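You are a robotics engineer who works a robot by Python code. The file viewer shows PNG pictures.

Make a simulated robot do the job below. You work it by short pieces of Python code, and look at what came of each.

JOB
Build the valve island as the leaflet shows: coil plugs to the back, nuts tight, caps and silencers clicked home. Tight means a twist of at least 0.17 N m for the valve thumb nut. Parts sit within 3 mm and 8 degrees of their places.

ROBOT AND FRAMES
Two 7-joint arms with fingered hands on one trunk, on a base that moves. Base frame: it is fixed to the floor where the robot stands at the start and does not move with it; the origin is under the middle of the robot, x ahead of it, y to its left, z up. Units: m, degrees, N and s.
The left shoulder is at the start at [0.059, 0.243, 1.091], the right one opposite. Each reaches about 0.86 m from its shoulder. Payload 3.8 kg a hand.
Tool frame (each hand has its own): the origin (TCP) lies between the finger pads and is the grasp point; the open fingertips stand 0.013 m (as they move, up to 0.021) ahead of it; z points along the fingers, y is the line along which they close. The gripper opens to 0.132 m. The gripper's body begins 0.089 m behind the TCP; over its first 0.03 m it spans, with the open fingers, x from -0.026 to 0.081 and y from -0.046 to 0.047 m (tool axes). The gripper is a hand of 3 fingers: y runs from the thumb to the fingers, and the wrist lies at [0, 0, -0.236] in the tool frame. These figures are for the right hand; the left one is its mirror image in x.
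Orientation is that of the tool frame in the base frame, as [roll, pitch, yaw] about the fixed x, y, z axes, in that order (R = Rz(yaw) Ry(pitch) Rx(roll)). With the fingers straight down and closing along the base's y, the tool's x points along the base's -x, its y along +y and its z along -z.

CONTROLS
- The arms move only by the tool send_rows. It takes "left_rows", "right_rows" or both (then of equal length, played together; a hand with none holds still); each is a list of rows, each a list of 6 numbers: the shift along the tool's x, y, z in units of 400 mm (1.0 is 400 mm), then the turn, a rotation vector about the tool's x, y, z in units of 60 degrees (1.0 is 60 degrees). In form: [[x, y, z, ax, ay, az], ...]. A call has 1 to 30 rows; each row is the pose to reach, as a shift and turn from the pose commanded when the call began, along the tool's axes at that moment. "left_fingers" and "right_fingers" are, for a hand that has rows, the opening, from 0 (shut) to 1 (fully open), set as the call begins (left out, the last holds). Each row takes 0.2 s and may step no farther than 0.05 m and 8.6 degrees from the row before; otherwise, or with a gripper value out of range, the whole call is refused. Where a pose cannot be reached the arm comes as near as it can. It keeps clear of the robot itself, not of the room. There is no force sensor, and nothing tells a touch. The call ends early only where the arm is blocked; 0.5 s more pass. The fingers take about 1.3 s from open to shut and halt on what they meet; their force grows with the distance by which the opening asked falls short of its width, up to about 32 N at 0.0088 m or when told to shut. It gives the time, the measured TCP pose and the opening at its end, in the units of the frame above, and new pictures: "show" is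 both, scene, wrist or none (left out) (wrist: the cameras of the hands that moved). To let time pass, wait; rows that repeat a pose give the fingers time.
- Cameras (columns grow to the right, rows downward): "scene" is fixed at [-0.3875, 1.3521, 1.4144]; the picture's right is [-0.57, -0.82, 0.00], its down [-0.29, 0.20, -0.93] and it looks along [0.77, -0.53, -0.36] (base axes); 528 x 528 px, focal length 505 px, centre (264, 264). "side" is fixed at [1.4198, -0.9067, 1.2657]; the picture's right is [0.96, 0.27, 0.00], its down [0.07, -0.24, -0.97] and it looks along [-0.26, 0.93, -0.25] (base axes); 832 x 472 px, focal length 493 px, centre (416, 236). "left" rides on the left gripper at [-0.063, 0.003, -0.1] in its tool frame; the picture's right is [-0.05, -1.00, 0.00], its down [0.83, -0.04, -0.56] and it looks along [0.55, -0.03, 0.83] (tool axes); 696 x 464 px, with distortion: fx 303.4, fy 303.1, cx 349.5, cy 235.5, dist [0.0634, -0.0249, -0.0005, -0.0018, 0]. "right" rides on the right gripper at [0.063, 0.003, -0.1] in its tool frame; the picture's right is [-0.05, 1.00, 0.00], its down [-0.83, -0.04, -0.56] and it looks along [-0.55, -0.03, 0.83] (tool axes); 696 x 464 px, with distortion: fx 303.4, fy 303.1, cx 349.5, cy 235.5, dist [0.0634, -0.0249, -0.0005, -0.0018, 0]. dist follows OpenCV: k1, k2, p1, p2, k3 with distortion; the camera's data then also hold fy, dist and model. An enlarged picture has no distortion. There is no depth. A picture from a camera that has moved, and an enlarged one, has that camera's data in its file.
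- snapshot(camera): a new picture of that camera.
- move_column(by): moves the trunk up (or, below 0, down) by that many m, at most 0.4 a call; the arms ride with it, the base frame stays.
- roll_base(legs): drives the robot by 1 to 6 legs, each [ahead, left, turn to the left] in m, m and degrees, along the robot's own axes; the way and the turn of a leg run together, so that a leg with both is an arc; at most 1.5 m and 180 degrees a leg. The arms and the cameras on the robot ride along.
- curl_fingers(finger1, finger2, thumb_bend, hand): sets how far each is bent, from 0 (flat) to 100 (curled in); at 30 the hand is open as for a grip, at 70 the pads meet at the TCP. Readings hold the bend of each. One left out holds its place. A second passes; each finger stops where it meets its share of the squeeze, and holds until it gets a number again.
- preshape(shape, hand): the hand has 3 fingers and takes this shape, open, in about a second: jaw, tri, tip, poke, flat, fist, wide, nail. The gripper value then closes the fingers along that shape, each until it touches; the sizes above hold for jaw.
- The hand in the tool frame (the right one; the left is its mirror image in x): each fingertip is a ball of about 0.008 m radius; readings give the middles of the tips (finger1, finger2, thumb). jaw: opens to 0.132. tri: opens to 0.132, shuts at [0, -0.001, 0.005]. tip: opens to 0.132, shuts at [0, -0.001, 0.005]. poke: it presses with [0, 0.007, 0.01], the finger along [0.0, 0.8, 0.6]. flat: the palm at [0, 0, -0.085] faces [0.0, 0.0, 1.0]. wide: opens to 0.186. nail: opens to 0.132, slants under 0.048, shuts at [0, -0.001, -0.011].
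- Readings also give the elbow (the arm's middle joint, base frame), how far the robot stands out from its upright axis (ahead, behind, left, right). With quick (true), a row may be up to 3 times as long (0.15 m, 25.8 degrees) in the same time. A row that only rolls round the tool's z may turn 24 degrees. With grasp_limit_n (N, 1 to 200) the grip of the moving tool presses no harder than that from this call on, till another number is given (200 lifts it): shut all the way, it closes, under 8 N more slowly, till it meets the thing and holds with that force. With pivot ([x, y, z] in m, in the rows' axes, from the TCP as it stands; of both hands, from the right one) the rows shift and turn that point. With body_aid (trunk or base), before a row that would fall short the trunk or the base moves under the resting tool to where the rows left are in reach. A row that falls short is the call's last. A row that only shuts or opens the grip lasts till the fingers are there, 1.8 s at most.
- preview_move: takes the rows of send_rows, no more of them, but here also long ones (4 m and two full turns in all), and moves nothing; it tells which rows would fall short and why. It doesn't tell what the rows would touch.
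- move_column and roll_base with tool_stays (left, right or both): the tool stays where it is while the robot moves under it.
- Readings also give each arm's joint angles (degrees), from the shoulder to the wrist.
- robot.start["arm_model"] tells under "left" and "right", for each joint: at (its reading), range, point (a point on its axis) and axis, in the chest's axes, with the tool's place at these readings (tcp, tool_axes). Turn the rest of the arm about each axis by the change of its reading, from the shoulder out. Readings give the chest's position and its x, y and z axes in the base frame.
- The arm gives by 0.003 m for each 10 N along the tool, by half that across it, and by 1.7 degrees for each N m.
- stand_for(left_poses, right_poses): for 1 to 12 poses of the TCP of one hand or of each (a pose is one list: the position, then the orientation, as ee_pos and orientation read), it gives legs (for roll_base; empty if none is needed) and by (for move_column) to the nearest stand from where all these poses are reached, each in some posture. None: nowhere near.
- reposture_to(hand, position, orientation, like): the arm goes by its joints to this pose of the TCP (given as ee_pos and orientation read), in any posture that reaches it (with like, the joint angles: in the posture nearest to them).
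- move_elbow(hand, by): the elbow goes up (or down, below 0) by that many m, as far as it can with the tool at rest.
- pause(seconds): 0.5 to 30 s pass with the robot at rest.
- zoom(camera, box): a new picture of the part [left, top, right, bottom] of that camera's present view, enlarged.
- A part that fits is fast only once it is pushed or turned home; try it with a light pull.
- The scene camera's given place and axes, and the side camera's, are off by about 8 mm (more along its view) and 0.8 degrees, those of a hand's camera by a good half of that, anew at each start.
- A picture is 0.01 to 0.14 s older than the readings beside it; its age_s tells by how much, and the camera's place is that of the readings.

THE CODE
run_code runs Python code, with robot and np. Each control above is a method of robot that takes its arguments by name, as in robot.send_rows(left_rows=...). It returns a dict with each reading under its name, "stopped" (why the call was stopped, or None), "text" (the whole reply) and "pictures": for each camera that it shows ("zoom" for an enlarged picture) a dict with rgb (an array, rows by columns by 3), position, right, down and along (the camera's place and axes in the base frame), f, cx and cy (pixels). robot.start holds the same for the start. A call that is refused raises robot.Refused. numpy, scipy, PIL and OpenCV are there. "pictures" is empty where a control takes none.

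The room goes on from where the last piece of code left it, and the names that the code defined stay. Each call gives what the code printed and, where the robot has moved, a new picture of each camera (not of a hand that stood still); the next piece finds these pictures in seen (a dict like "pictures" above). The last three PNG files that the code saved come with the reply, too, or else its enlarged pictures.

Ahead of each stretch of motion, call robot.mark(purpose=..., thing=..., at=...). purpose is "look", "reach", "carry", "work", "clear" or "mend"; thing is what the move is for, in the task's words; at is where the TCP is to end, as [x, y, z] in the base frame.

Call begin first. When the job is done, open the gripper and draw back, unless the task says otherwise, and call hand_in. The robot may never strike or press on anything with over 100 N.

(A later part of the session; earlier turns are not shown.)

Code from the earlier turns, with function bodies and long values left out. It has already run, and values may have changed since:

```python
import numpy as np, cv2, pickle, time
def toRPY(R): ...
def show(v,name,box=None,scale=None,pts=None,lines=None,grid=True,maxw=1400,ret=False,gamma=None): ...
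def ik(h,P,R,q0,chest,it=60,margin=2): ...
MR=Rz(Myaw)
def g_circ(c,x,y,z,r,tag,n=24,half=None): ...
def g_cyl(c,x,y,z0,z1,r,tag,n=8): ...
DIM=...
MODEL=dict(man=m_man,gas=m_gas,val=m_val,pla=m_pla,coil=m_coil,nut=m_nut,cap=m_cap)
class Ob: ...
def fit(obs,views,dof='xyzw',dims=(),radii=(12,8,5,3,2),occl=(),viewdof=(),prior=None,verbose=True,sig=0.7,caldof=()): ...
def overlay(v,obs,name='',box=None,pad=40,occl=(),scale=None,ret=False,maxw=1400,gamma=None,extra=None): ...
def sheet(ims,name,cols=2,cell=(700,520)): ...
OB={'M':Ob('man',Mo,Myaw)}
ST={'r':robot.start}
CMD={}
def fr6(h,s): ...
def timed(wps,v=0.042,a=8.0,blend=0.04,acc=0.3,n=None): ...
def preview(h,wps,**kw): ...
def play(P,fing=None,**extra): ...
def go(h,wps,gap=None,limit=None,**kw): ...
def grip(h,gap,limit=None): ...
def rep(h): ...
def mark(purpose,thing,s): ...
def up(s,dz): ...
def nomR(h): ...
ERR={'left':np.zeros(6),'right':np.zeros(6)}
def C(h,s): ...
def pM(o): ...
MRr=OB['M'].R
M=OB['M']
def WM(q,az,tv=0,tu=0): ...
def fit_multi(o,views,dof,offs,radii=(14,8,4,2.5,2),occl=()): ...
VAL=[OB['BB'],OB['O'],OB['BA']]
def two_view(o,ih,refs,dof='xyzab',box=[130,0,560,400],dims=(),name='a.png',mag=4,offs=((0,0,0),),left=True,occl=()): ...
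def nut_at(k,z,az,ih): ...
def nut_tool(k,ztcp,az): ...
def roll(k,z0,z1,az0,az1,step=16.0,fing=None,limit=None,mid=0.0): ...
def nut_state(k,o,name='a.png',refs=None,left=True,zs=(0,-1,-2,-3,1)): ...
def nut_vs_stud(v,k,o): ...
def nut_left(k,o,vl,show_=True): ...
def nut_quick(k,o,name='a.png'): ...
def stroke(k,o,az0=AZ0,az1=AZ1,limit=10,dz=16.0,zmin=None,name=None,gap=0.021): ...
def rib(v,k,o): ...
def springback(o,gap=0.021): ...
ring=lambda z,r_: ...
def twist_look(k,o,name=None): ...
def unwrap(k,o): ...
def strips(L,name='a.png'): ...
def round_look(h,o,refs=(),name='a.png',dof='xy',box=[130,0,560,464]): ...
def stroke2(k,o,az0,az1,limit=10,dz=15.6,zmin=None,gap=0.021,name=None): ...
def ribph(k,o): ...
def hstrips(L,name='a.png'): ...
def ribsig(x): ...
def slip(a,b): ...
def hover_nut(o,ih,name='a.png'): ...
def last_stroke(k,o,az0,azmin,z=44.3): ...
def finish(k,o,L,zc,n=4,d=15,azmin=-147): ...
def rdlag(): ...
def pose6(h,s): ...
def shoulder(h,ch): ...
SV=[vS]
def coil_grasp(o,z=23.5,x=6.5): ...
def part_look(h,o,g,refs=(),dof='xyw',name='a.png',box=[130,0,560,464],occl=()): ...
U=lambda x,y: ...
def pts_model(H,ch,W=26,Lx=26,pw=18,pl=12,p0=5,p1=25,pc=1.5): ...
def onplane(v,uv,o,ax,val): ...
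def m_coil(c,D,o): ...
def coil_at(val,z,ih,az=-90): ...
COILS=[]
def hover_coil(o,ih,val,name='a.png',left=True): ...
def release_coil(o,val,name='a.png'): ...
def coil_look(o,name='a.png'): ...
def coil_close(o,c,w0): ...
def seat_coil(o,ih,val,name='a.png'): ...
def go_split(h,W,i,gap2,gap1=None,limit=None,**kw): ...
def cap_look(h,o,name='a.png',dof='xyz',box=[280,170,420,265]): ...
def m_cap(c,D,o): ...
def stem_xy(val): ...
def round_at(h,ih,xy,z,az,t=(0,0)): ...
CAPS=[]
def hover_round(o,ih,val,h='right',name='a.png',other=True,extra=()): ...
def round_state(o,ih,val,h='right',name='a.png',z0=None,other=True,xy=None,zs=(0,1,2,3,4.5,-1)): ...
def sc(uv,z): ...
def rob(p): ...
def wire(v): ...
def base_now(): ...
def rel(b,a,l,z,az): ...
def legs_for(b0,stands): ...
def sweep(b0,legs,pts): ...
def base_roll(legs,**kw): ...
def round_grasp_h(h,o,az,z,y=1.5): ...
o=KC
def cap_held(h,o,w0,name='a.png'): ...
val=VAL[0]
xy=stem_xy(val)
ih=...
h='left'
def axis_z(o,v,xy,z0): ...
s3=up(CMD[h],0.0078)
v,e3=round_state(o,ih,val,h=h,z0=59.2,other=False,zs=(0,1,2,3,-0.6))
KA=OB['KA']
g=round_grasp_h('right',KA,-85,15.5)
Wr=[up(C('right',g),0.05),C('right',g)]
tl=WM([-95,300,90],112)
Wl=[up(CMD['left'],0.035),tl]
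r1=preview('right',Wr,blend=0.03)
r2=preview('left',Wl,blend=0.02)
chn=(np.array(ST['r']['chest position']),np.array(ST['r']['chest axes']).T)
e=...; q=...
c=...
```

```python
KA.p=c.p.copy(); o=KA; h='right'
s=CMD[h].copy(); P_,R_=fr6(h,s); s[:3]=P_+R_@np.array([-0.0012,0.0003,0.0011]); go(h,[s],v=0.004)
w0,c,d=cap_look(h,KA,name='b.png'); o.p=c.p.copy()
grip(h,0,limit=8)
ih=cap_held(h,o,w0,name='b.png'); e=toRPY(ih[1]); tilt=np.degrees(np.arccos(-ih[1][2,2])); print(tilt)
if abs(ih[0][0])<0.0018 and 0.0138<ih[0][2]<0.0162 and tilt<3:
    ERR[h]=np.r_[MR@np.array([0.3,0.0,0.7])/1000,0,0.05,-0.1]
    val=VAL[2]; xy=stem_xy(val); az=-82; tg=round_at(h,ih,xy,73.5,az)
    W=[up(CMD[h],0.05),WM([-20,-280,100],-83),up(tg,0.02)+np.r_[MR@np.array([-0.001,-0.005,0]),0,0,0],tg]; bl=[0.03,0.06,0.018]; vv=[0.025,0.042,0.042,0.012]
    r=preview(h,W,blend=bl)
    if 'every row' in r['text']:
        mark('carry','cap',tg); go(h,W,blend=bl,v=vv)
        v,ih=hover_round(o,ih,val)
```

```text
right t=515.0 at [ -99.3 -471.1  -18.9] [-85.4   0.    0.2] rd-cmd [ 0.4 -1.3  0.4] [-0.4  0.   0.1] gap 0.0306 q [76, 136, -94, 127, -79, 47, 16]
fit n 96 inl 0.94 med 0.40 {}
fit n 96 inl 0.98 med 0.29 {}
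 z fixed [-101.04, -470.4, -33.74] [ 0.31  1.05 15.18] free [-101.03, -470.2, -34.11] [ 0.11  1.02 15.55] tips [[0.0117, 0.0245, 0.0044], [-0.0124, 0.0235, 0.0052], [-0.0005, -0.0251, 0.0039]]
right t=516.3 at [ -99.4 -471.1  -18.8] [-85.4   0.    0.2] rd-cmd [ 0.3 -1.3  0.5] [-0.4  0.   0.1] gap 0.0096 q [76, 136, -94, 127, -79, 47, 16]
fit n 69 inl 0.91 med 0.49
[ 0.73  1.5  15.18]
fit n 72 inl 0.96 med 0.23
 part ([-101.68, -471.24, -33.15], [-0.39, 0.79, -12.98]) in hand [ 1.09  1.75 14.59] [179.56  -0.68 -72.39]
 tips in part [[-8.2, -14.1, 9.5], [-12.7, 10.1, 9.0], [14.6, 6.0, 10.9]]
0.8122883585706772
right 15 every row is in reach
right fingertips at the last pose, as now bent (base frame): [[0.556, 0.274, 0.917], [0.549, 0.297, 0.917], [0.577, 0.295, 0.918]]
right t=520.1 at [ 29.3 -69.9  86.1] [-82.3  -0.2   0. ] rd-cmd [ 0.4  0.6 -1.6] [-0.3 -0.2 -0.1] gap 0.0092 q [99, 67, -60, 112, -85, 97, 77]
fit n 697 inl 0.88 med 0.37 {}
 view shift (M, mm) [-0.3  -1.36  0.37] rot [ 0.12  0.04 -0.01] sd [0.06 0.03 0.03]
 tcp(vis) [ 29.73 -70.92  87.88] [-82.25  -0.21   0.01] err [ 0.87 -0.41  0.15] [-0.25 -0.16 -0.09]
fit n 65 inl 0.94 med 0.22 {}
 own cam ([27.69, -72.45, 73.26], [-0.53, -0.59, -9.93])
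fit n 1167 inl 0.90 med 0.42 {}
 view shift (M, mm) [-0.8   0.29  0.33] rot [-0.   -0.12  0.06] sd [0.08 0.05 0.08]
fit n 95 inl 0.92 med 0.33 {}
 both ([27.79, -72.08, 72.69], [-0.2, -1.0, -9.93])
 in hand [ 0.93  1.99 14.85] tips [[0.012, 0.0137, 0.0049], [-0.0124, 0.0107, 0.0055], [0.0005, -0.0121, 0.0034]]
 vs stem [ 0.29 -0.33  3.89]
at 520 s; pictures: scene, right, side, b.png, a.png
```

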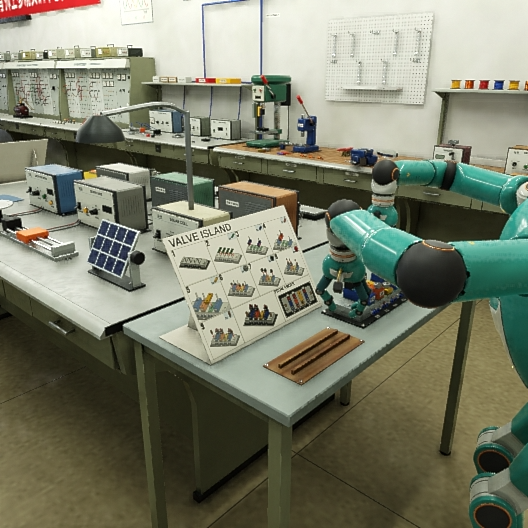

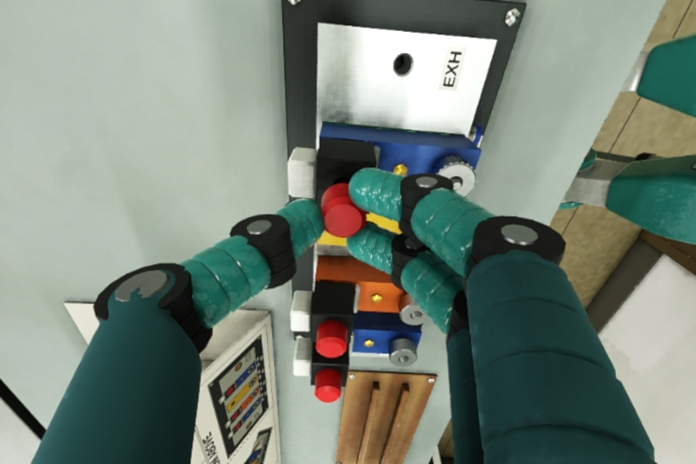

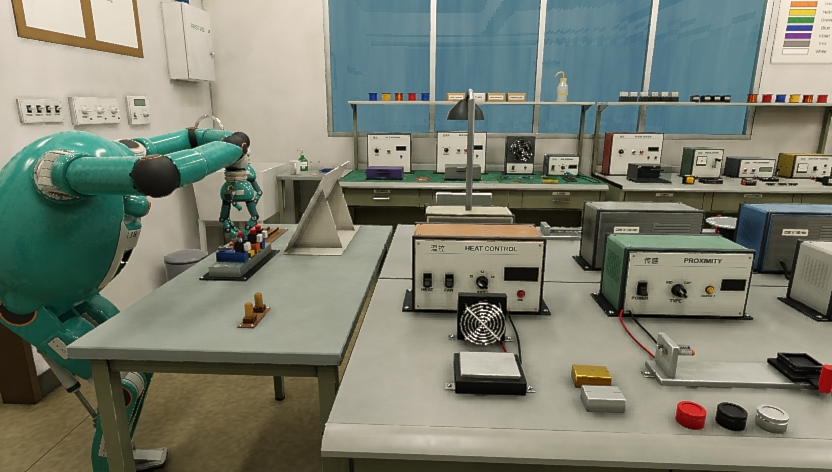

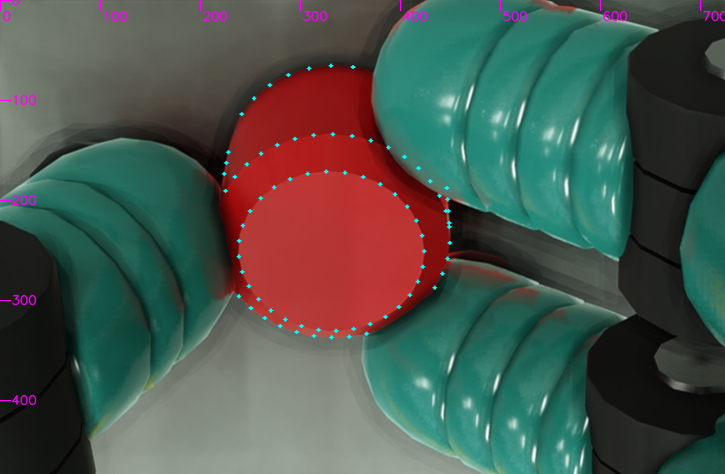

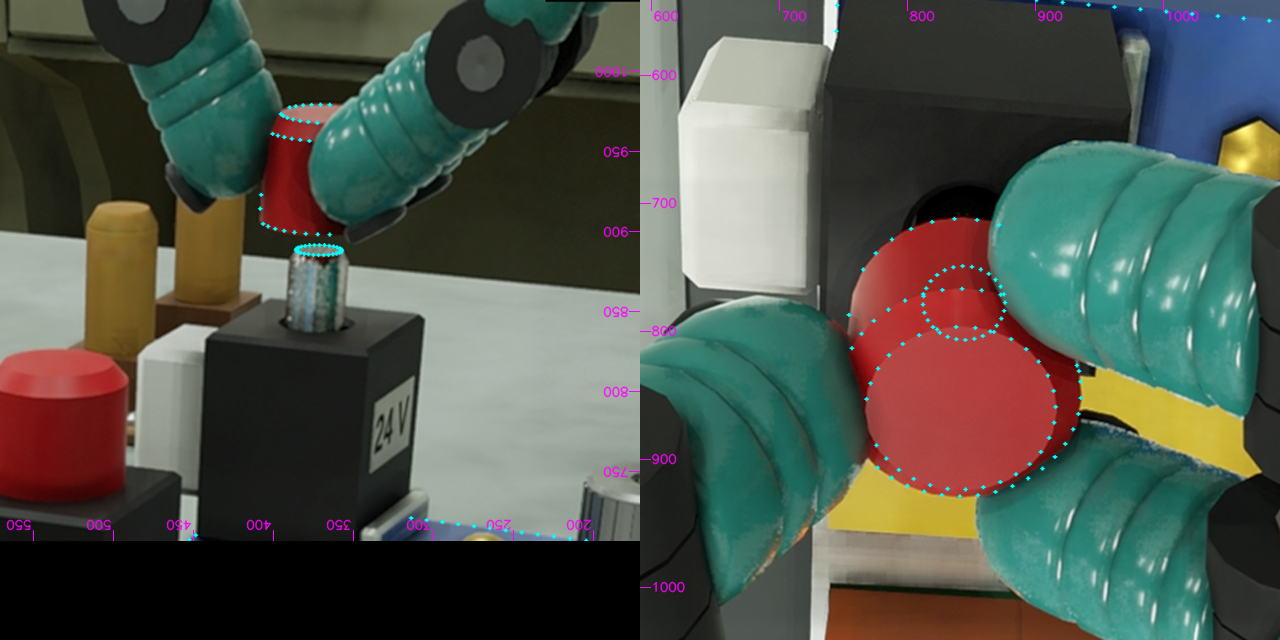

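```python
a=round_at(h,ih,xy,70.2,az); b=round_at(h,ih,xy,58.7,az)
mark('carry','cap',b); go(h,[a,b],v=[0.003,0.004],blend=0.0008)
v,e0=round_state(o,ih,val,h=h,z0=59.2,name='c.png')
if pM(o)[0][2]<61.5:
    s1=CMD[h].copy(); s2=up(s1,-0.0058); mark('work','cap',s2)
    play({h:np.vstack([s1,timed([s1,s2],v=0.002),s2])},{h:0},grasp_limit_n=20); rep(h)
    v,e1=round_state(o,ih,val,h=h,z0=59.0,zs=(0,0.7,-0.6,1.5),name='b.png')
    if pM(o)[0][2]<59.6:
        s3=up(s1,0.0032); mark('work','cap',s3)
        play({h:timed([CMD[h],s3],v=0.003)},{h:0},grasp_limit_n=10); rep(h)
        v,e2=round_state(o,ih,val,h=h,z0=59.2,zs=(0,1,2,3,-0.6))
```

```text
right t=521.9 at [ 28.7 -71.2  73.6] [-81.9  -0.2   0. ] rd-cmd [ 0.1 -1.  -0.1] [-0.2 -0.4 -0.1] gap 0.0092 q [98, 67, -60, 112, -86, 96, 76]
fit n 674 inl 0.87 med 0.40 {}
 view shift (M, mm) [ 0.1  -0.32 -1.06] rot [0.07 0.03 0.06] sd [0.05 0.03 0.03]
 tcp [ 29.27 -70.99  74.51] err [ 0.79 -0.85  1.1 ] [ 0.05 -0.34 -0.11] rd-cmd [ 0.1 -1.  -0.1]
fit n 89 inl 0.89 med 0.28
 part [27.11, -72.21, 60.17] free ([27.29, -72.33, 60.18], [-0.41, -0.77, 0.0]) in hand [ 0.85  2.31 14.35] tips [[0.012, 0.0137, 0.0049], [-0.0119, 0.0103, 0.0043], [0.0005, -0.0121, 0.0034]]
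right t=523.9 at [ 29.1 -71.   72.3] [-81.9  -0.1   0.1] rd-cmd [ 0.6 -0.8  4.4] [-0.2 -0.3 -0. ] gap 0.0106 q [97, 66, -60, 112, -87, 96, 76]
fit n 666 inl 0.86 med 0.39 {}
 view shift (M, mm) [-0.86 -0.16 -1.38] rot [0.06 0.04 0.02] sd [0.05 0.03 0.03]
 tcp [ 30.06 -70.6   71.96] err [ 1.58 -0.46  4.36] [ 0.01 -0.28 -0.12] rd-cmd [ 0.6 -0.8  4.4]
fit n 86 inl 0.93 med 0.33
 part [27.52, -72.0, 59.15] free ([27.62, -72.1, 59.18], [-0.29, -0.39, 0.0]) in hand [ 1.    2.71 12.81] tips [[0.0119, 0.0115, 0.004], [-0.0125, 0.0092, 0.0034], [0.0, -0.0123, 0.0033]]
right t=525.5 at [ 29.3 -70.8  74.2] [-81.9  -0.2   0.2] rd-cmd [ 0.7 -0.5 -2.7] [-0.2 -0.3  0.1] gap 0.0088 q [98, 67, -60, 112, -86, 96, 76]
fit n 649 inl 0.85 med 0.38 {}
 view shift (M, mm) [ 0.13  0.22 -1.38] rot [0.05 0.07 0.09] sd [0.05 0.03 0.03]
 tcp [ 29.8  -71.18  74.72] err [ 1.32 -1.04 -1.89] [ 0.01 -0.24 -0.06] rd-cmd [ 0.7 -0.5 -2.7]
fit n 89 inl 0.87 med 0.37
 part [27.53, -72.18, 59.17] free ([27.62, -72.13, 59.12], [0.18, -0.5, -0.0]) in hand [ 0.65  2.38 15.56] tips [[0.0114, 0.0118, 0.0047], [-0.0121, 0.0097, 0.0052], [-0.0003, -0.0129, 0.0038]]
at 525 s; pictures: scene, right, side, c.png, b.png, a.png
```

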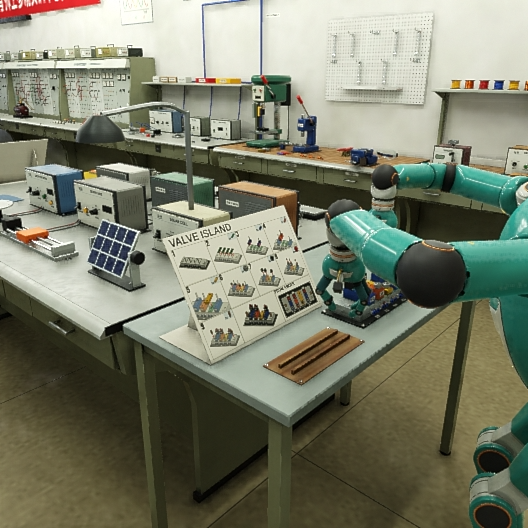

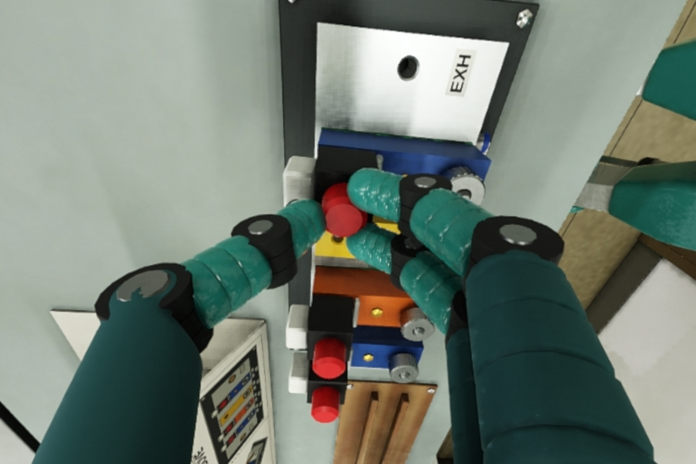

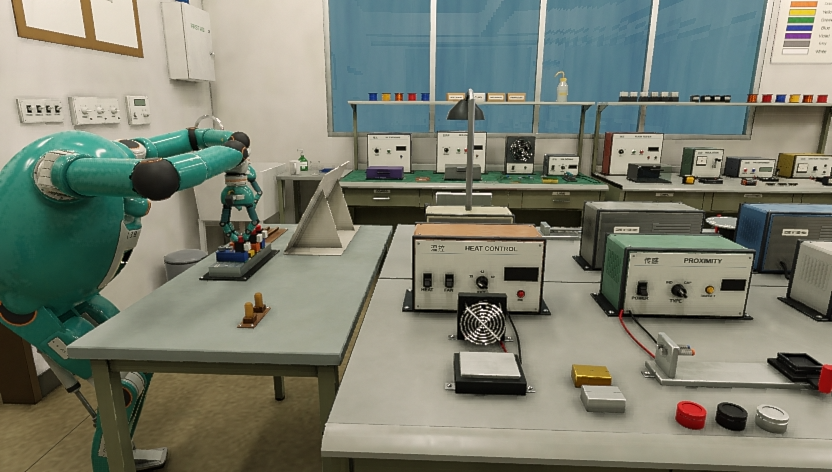

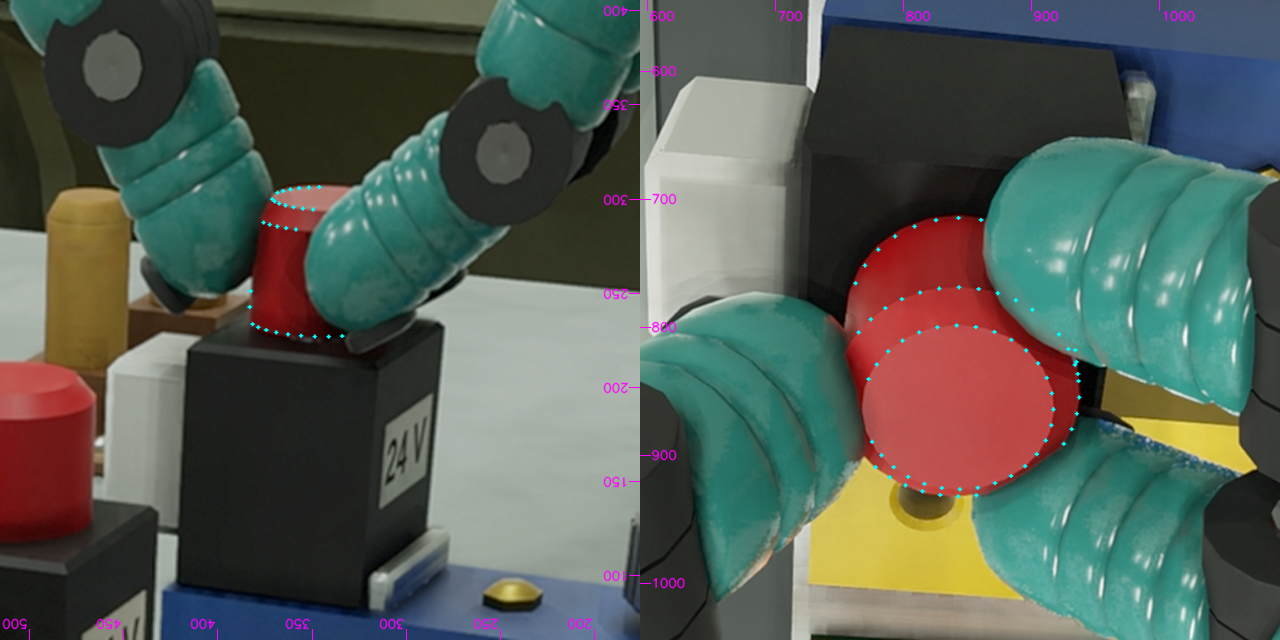

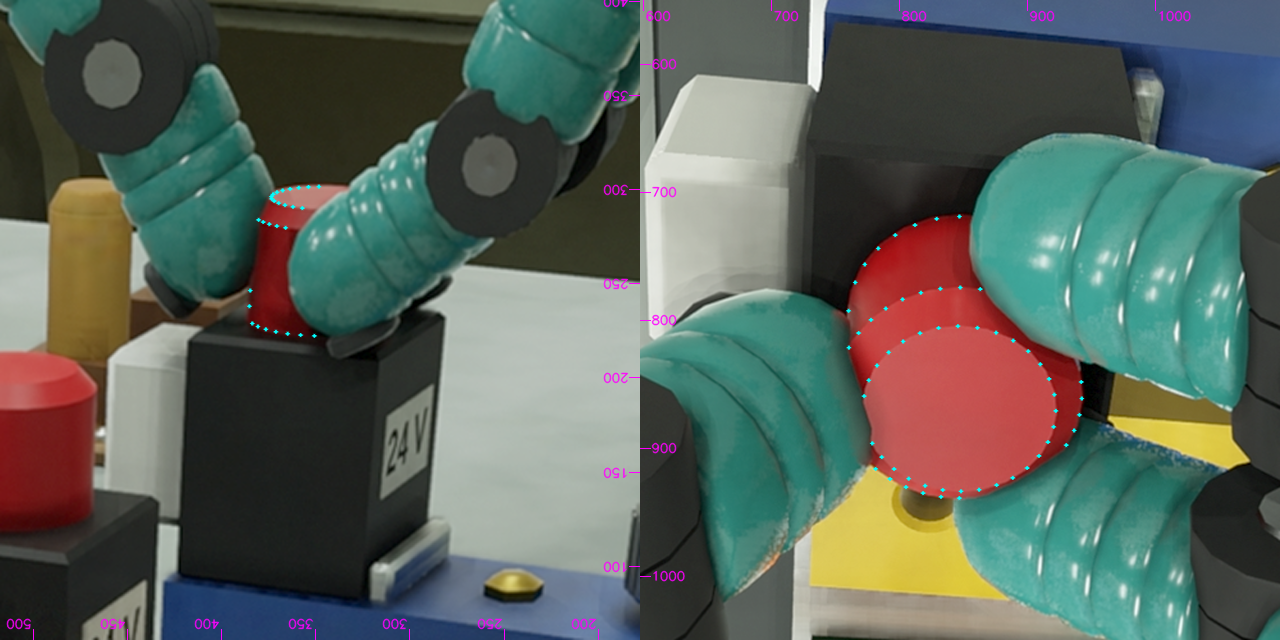

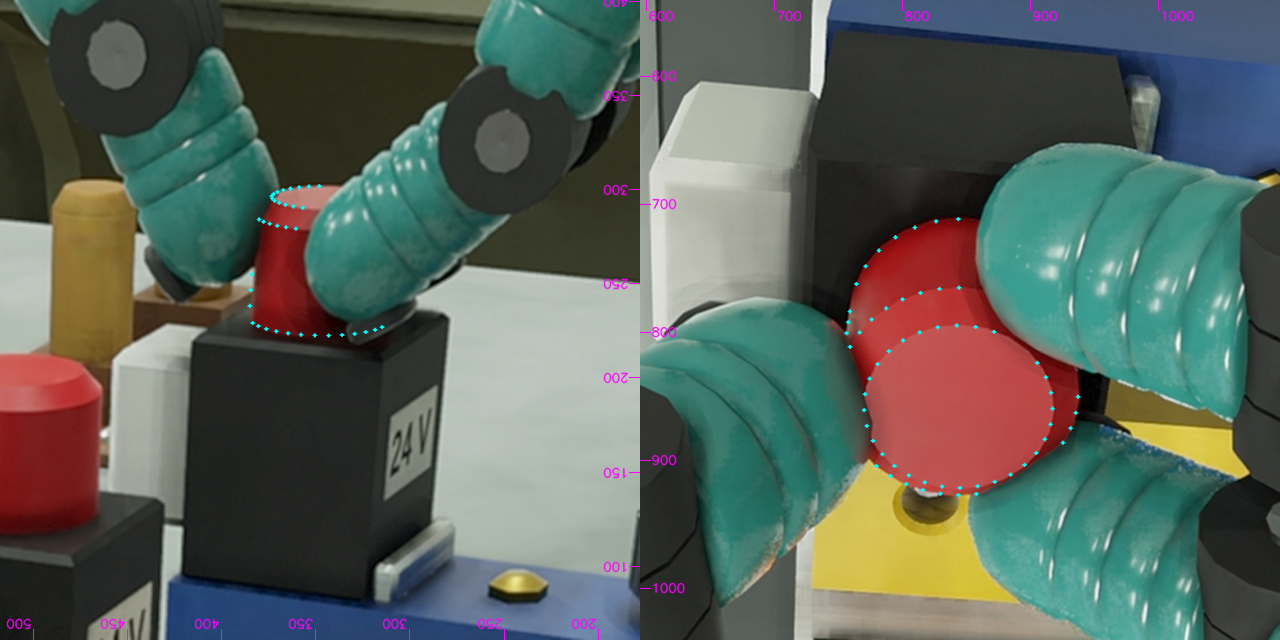

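```python
import inspect
print(len(SV), [type(v) for v in SV])
ims=[]
for v in SV:
    for q in ([180,-419,0],[180,-359.3,0]):
        p=v.proj(M.w(q)); print(np.round(p), v.rgb.shape if hasattr(v,'rgb') else [k for k in v.__dict__])
print(SV[0].__dict__.keys())
print({k:v for k,v in DIM.items()})
print(MODEL.keys())
```

```text
3 [<class 'View'>, <class 'View'>, <class 'View'>]
[978. 701.] ['cam', 'img', 'f', 'cx', 'cy', 'pos0', 'R0', 'd', 'fix', 'valid', 't', 'rd', 'cmd', 'caps', 'tips']
[547. 663.] ['cam', 'img', 'f', 'cx', 'cy', 'pos0', 'R0', 'd', 'fix', 'valid', 't', 'rd', 'cmd', 'caps', 'tips']
[1266.  637.] ['cam', 'img', 'f', 'cx', 'cy', 'pos0', 'R0', 'd', 'fix', 'valid', 't', 'rd', 'cmd', 'caps', 'tips']
[546. 577.] ['cam', 'img', 'f', 'cx', 'cy', 'pos0', 'R0', 'd', 'fix', 'valid', 't', 'rd', 'cmd', 'caps', 'tips']
[241. 664.] ['cam', 'img', 'f', 'cx', 'cy', 'pos0', 'R0', 'd', 'fix', 'valid', 't', 'rd', 'cmd', 'caps', 'tips']
[ 596. 1062.] ['cam', 'img', 'f', 'cx', 'cy', 'pos0', 'R0', 'd', 'fix', 'valid', 't', 'rd', 'cmd', 'caps', 'tips']
dict_keys(['cam', 'img', 'f', 'cx', 'cy', 'pos0', 'R0', 'd', 'fix', 'valid', 't', 'rd', 'cmd', 'caps', 'tips'])
{'mL': 264, 'mW': 90, 'pitch': 48, 'hp': 56, 'exh': np.float64(117.91209957005748), 'exr': np.float64(5.370632451448152), 'portr': np.float64(2.7024634159440146), 'portd': 8, 'sr': np.float64(2.8958940895306076), 'sh': np.float64(45.81706500998712), 'sh3': np.float64(31.80620880125709), 'str_': np.float64(1.9674549384868099), 'ph': 10, 'pr': np.float64(2.9190977688064823), 'gL': 84, 'gW': 28, 'gT': 3, 'ghr': np.float64(4.27269980686924), 'vL': 84, 'vW': 28, 'vH': 26, 'vhr': np.float64(4.140776379509131), 'vsx': np.float64(27.961060538767438), 'vsr': np.float64(4.466207788916956), 'vsh': np.float64(40.04202779760302),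 'yL': 84, 'yW': 28, 'yH': 12, 'yhr': np.float64(4.491551653707379), 'cL': 26, 'cW': 26, 'cH': 29.2, 'chr': 5.07, 'cpL': 13, 'cpW': 18, 'cp0': 4.25, 'cp1': 25.25, 'nr': 10.7, 'nH': 14, 'nhr': np.float64(3.9511786797520494), 'nb': np.float64(4.019308078446871), 'kr': 8.94, 'kH': 14.0, 'kc': 2.0, 'ktr': 6.95, 'zr': 7, 'zH': 32, 'gw0': np.float64(2.966916165524407), 'gw1': np.float64(5.022884639241665), 'gw2': np.float64(13.966640967435024), 'gwy': np.float64(4.972285642871757), 'vtr': np.float64(3.404961388472829), 'vbx': 13, 'vbw': 1.5, 'vbl': 12, 'vbh': 3, 'ntr': np.float64(9.624746326961816), 'cch': 0.8}
dict_keys(['man', 'gas', 'val', 'pla', 'coil', 'nut', 'cap', 'disc'])
at 525 s; pictures: none, as the robot has not moved
```

```python
ims=[]
for v,q in [(SV[0],[180,-419,0]),(SV[0],[180,-359.3,0]),(SV[1],[180,-419,0]),(SV[1],[180,-359.3,0]),(SV[2],[180,-419,0]),(SV[2],[180,-359.3,0])]:
    p=v.proj(M.w(q)); print(v.img.shape, v.f, np.round(M.l(v.pose()[0])))
    ims.append(show(v,'',box=np.r_[p-170,p+170],ret=True,maxw=600,gamma=0.7,grid=False))
sheet(ims,'a.png',cols=3,cell=(600,600))
```

```text
(758, 1399, 3) 1213.6 [ 387. -431.   80.]
(758, 1399, 3) 1213.6 [ 387. -431.   80.]
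(887, 895, 3) 1820.3999999999999 [ 291. -283.   88.]
Traceback (most recent call last):
  File "code181", line 5, in <module>
    ims.append(show(v,'',box=np.r_[p-170,p+170],ret=True,maxw=600,gamma=0.7,grid=False))
               ~~~~^^^^^^^^^^^^^^^^^^^^^^^^^^^^^^^^^^^^^^^^^^^^^^^^^^^^^^^^^^^^^^^^^^^^
cv2.error: OpenCV(4.12.0) /io/opencv/modules/imgproc/src/resize.cpp:4208: error: (-215:Assertion failed) !ssize.empty() in function 'resize'
at 525 s; pictures: none, as the robot has not moved
```

```python
from PIL import Image
for i,v in enumerate(SV):
    im=(255*(np.clip(v.img.astype(float),0,255)/255)**0.7).astype(np.uint8)
    Image.fromarray(im).save('abc'[i]+'.png'); print(np.round(M.l(v.pose()[0])), v.img.shape)
```

```text
[ 387. -431.   80.] (758, 1399, 3)
[ 291. -283.   88.] (887, 895, 3)
[  90. -508.   87.] (1321, 1013, 3)
at 525 s; pictures: a.png, b.png, c.png
```

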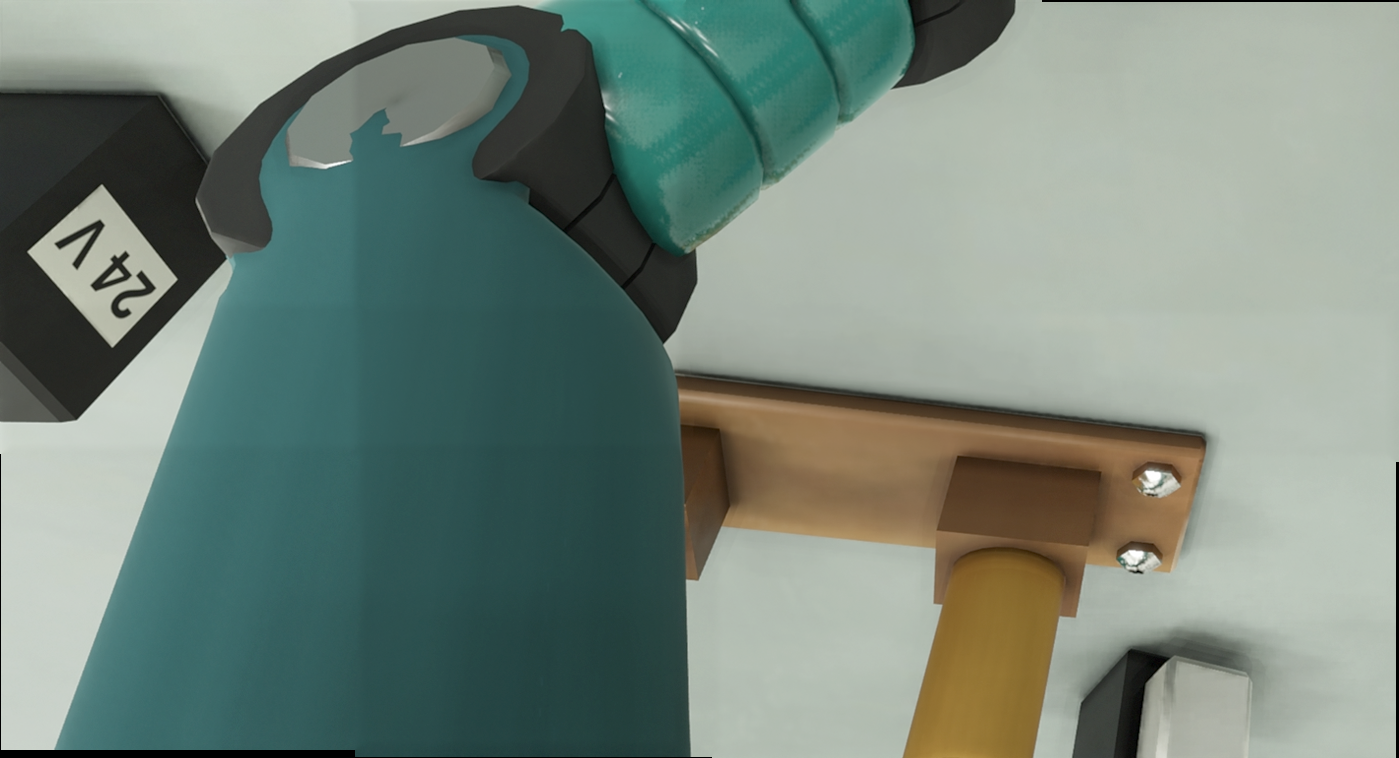

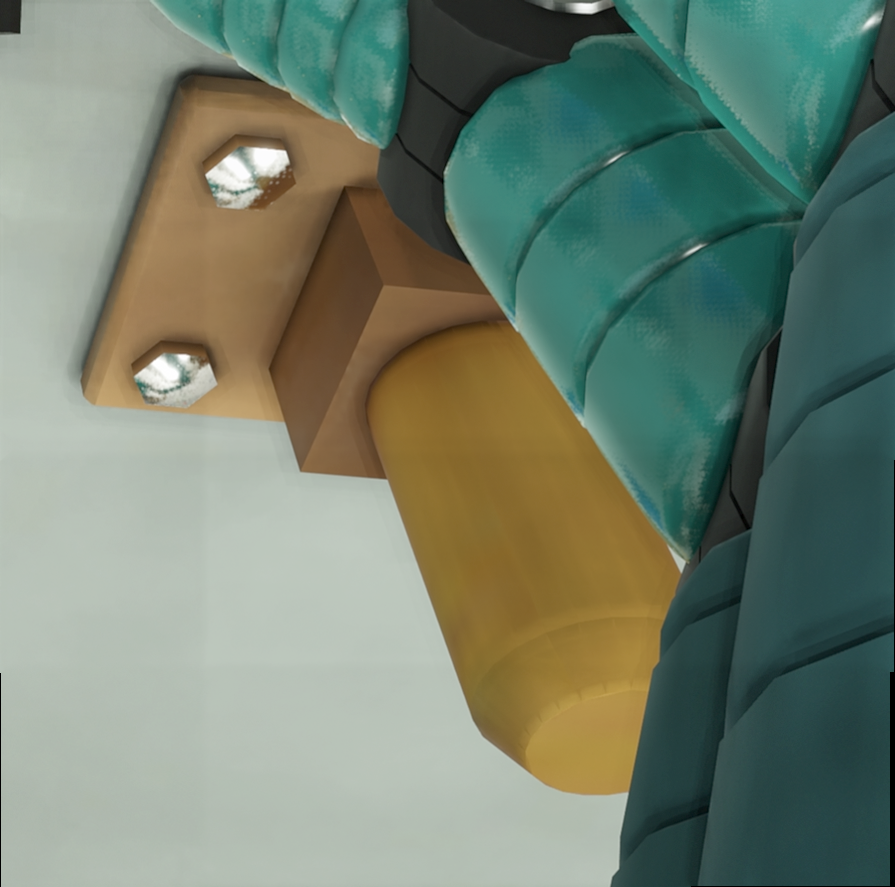

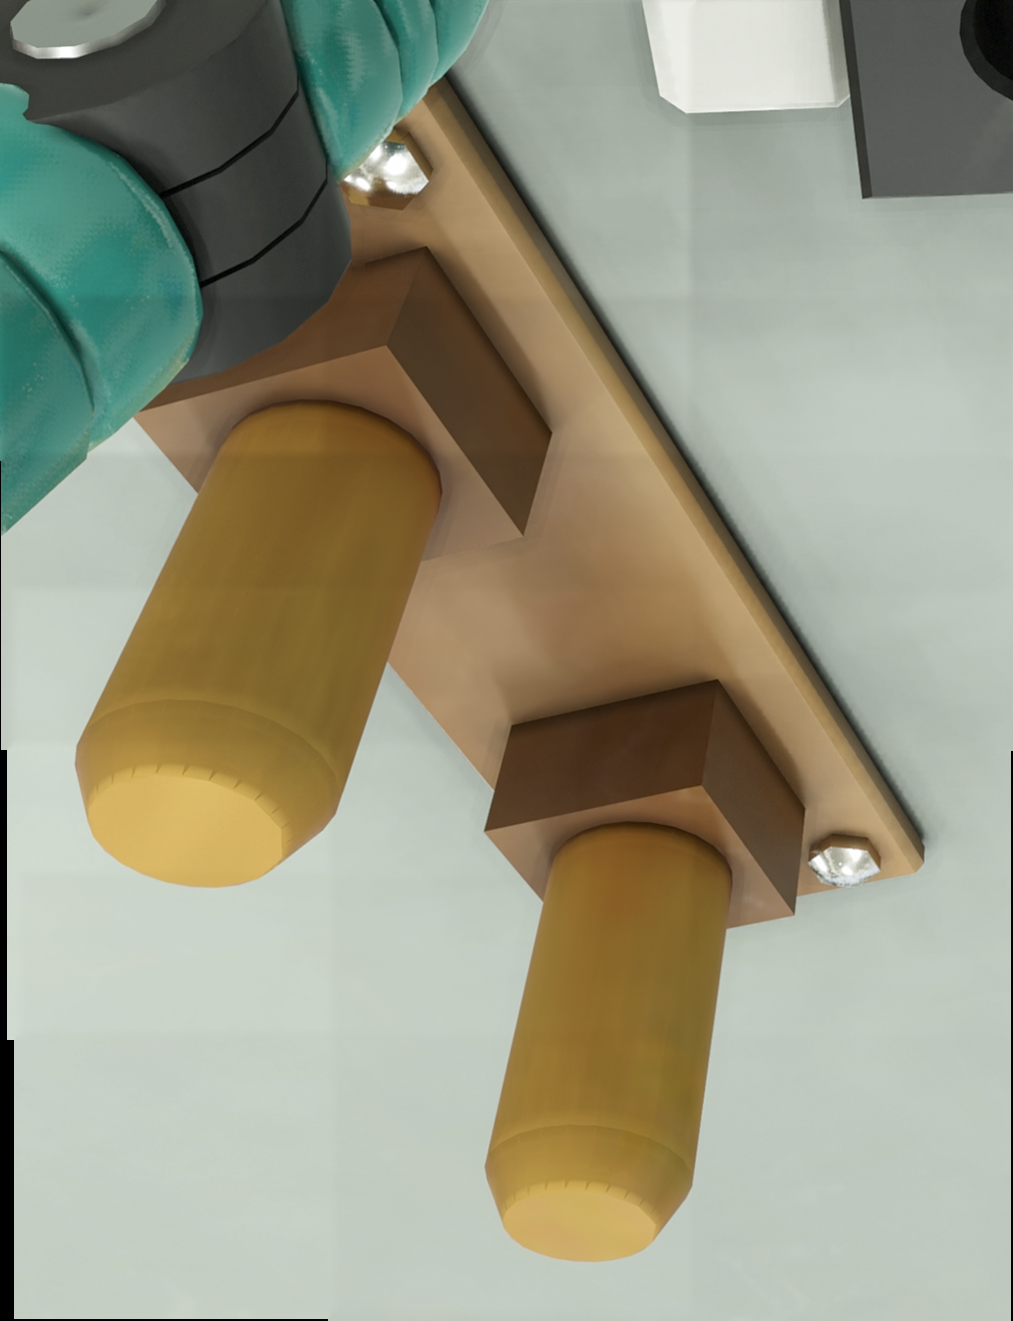

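```python
def m_sil(c,D,o):
    H=D['zH']; hc=H-D['zc']
    out=g_circ(c,0,0,hc,D['zr'],'zt',40)+g_circ(c,0,0,H,D['ztr'],'ztt',32)+g_cyl(c,0,0,1.0,hc-0.5,D['zr'],'zs',12)+g_circ(c,0,0,0,D['zr'],'zb',32,'near')
    if (c[2]-H)<2.0*np.hypot(c[0],c[1]): out[0]=g_circ(c,0,0,hc,D['zr'],'zt',40,'near')[0]
    return out
MODEL['sil']=m_sil
DIM.update(zr=8.0,zH=32.0,zc=4.0,ztr=5.7)
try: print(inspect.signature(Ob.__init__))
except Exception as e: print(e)
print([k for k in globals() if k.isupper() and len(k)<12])
SA=Ob('sil',M.w([180,-419,-17.5]),M.yaw); SB=Ob('sil',M.w([180,-359.3,-17.5]),M.yaw)
SA.R=MRr.copy(); SB.R=MRr.copy()
overlay(SV[2],[SA,SB],'a.png',box=[0,0,9999,9999],scale=1,gamma=0.7)
overlay(SV[1],[SB],'b.png',box=[0,0,9999,9999],scale=1,gamma=0.7)
```

```text
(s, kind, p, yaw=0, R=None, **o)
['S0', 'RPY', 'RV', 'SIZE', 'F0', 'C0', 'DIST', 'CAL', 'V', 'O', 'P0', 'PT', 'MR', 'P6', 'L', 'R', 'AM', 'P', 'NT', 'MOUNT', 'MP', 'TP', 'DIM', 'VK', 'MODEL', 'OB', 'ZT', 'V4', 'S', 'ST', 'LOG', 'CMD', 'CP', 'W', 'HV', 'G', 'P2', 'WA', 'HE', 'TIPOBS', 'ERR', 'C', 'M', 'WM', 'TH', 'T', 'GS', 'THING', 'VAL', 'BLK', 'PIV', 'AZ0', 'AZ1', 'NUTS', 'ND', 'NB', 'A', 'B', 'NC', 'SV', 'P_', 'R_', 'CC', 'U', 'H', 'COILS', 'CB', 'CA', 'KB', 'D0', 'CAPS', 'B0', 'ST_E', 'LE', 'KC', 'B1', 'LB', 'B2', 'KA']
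at 525 s; pictures: a.png, b.png
```

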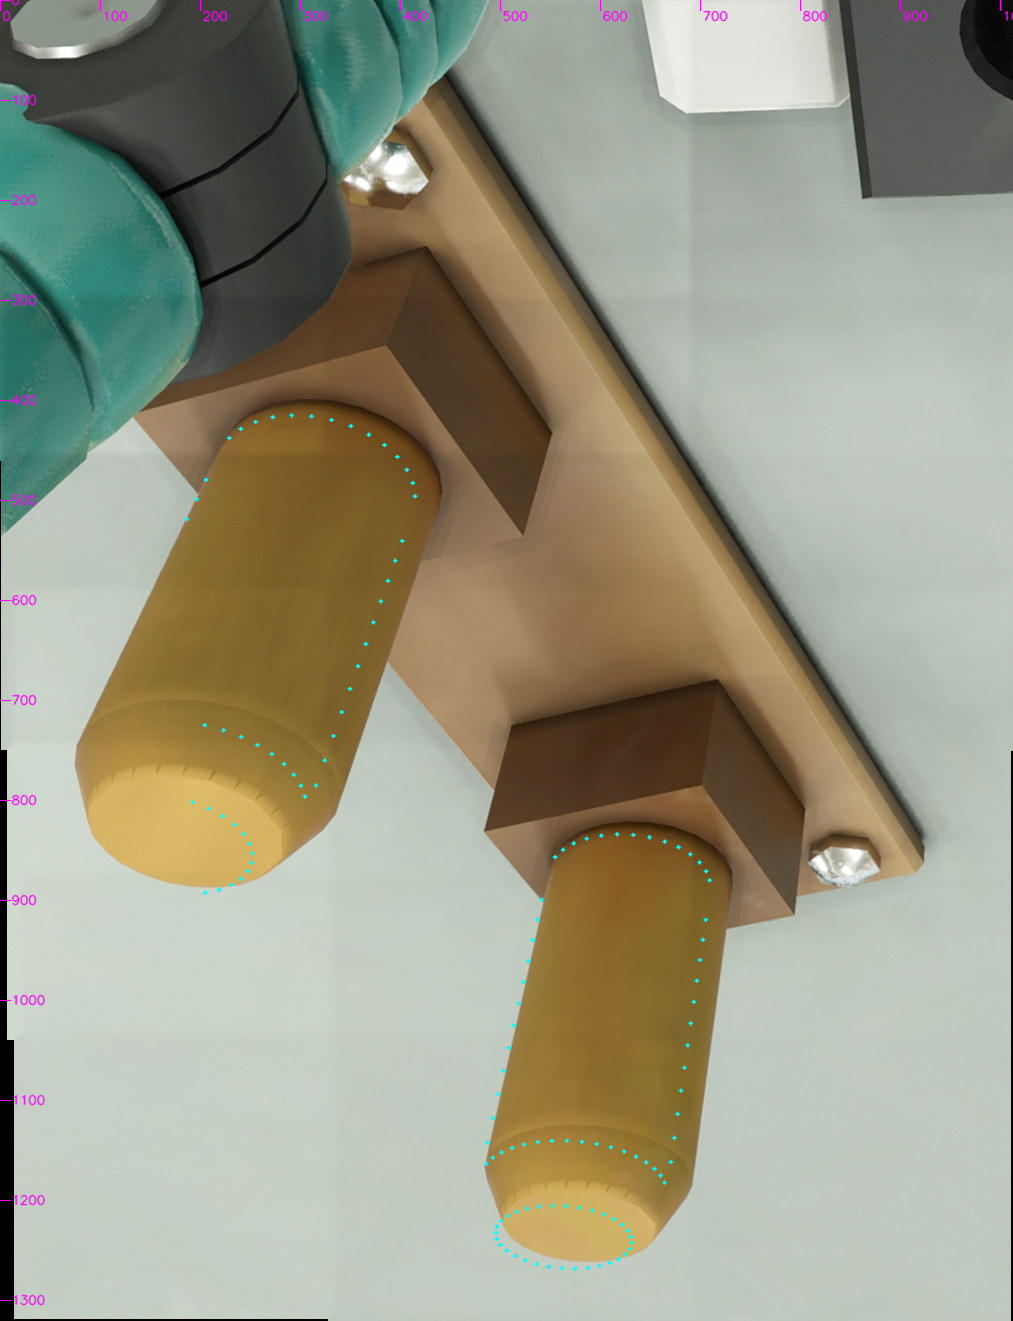

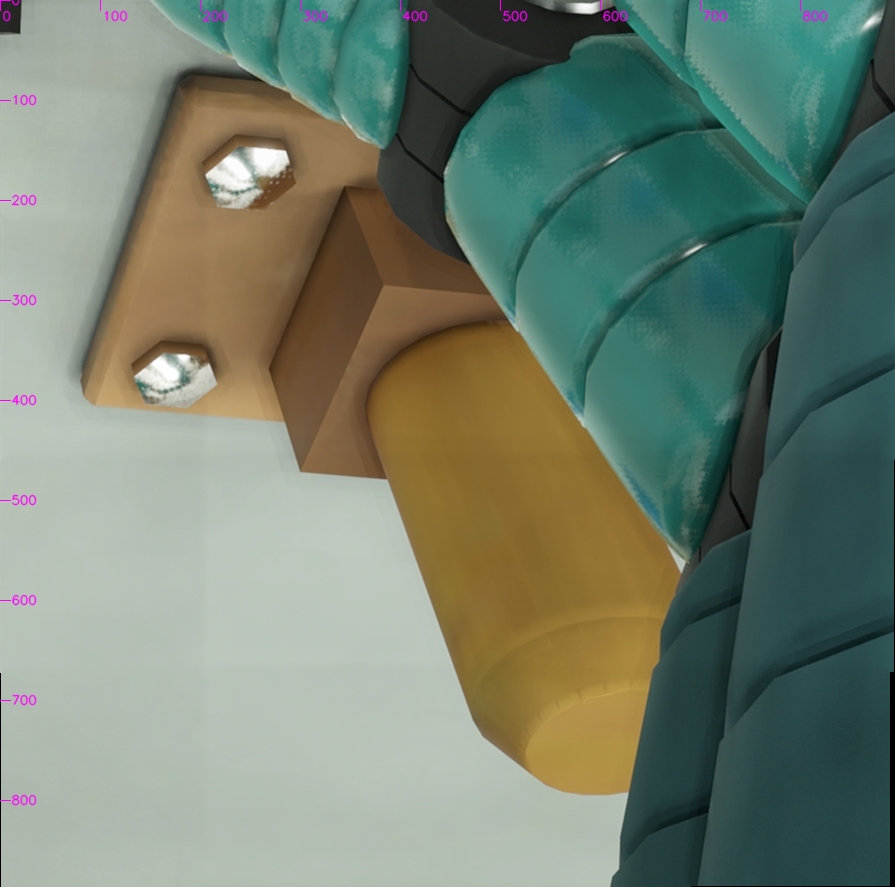

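```python
import copy, cv2
print(type(SV[1].valid), getattr(SV[1].valid,'shape',None), getattr(SV[1].valid,'dtype',None), SV[1].fix, SV[1].d)
def masked(v,poly):
    w=copy.copy(v); w.caps=[]; m=np.zeros(v.img.shape[:2],np.uint8); cv2.fillPoly(m,[np.array(poly,np.int32)],1)
    w.valid=(m>0) if v.valid is None else (v.valid.astype(bool)&(m>0)).astype(v.valid.dtype); return w
w2=masked(SV[2],[(200,385),(330,330),(700,330),(1000,900),(1000,1310),(20,1310),(20,560)])
w1=masked(SV[1],[(300,300),(490,305),(570,430),(670,580),(650,640),(615,830),(300,830)])
w0=masked(SV[0],[(880,500),(1100,500),(1065,750),(880,750)])
for o,d in((SA,[1.2,-1.5,0]),(SB,[1.2,-1.5,0])): o.p=o.p+MR@np.array(d)/1000 if False else M.w(M.l(o.p)+d)
fit([SA,SB],[w2],'xy',radii=(25,14,8))
print(pM(SA),pM(SB))
fit([SA,SB],[w2,w1,w0],'xyz',dims=('zr','zH','zc','ztr'),radii=(14,10,6,4,3))
print(pM(SA),pM(SB),[ (k,round(DIM[k],2)) for k in('zr','zH','zc','ztr')])
overlay(w2,[SA,SB],'a.png',box=[0,0,9999,9999],scale=1,gamma=0.7)
overlay(w1,[SB],'b.png',box=[0,0,9999,9999],scale=1,gamma=0.7)
overlay(w0,[SA],'c.png',box=[700,300,1300,758],scale=1,gamma=0.7)
```

```text
<class 'numpy.ndarray'> (887, 895) bool None [-0.0006 -0.0004  0.0006  0.     -0.0005 -0.0001]
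fit n 120 inl 0.41 med 1.68 {}
([178.28, -420.55, -17.5], [0.0, 0.0, 0.0]) ([178.43, -361.24, -17.5], [0.0, 0.0, 0.0])
fit n 208 inl 0.94 med 0.17 {'zr': np.float64(8.89), 'zH': np.float64(31.78), 'zc': np.float64(3.96), 'ztr': np.float64(6.39)}
([178.43, -419.24, -17.72], [0.0, 0.0, 0.0]) ([178.47, -359.58, -17.79], [0.0, 0.0, 0.0]) [('zr', np.float64(8.89)), ('zH', np.float64(31.78)), ('zc', np.float64(3.96)), ('ztr', np.float64(6.39))]
at 525 s; pictures: a.png, b.png, c.png
```

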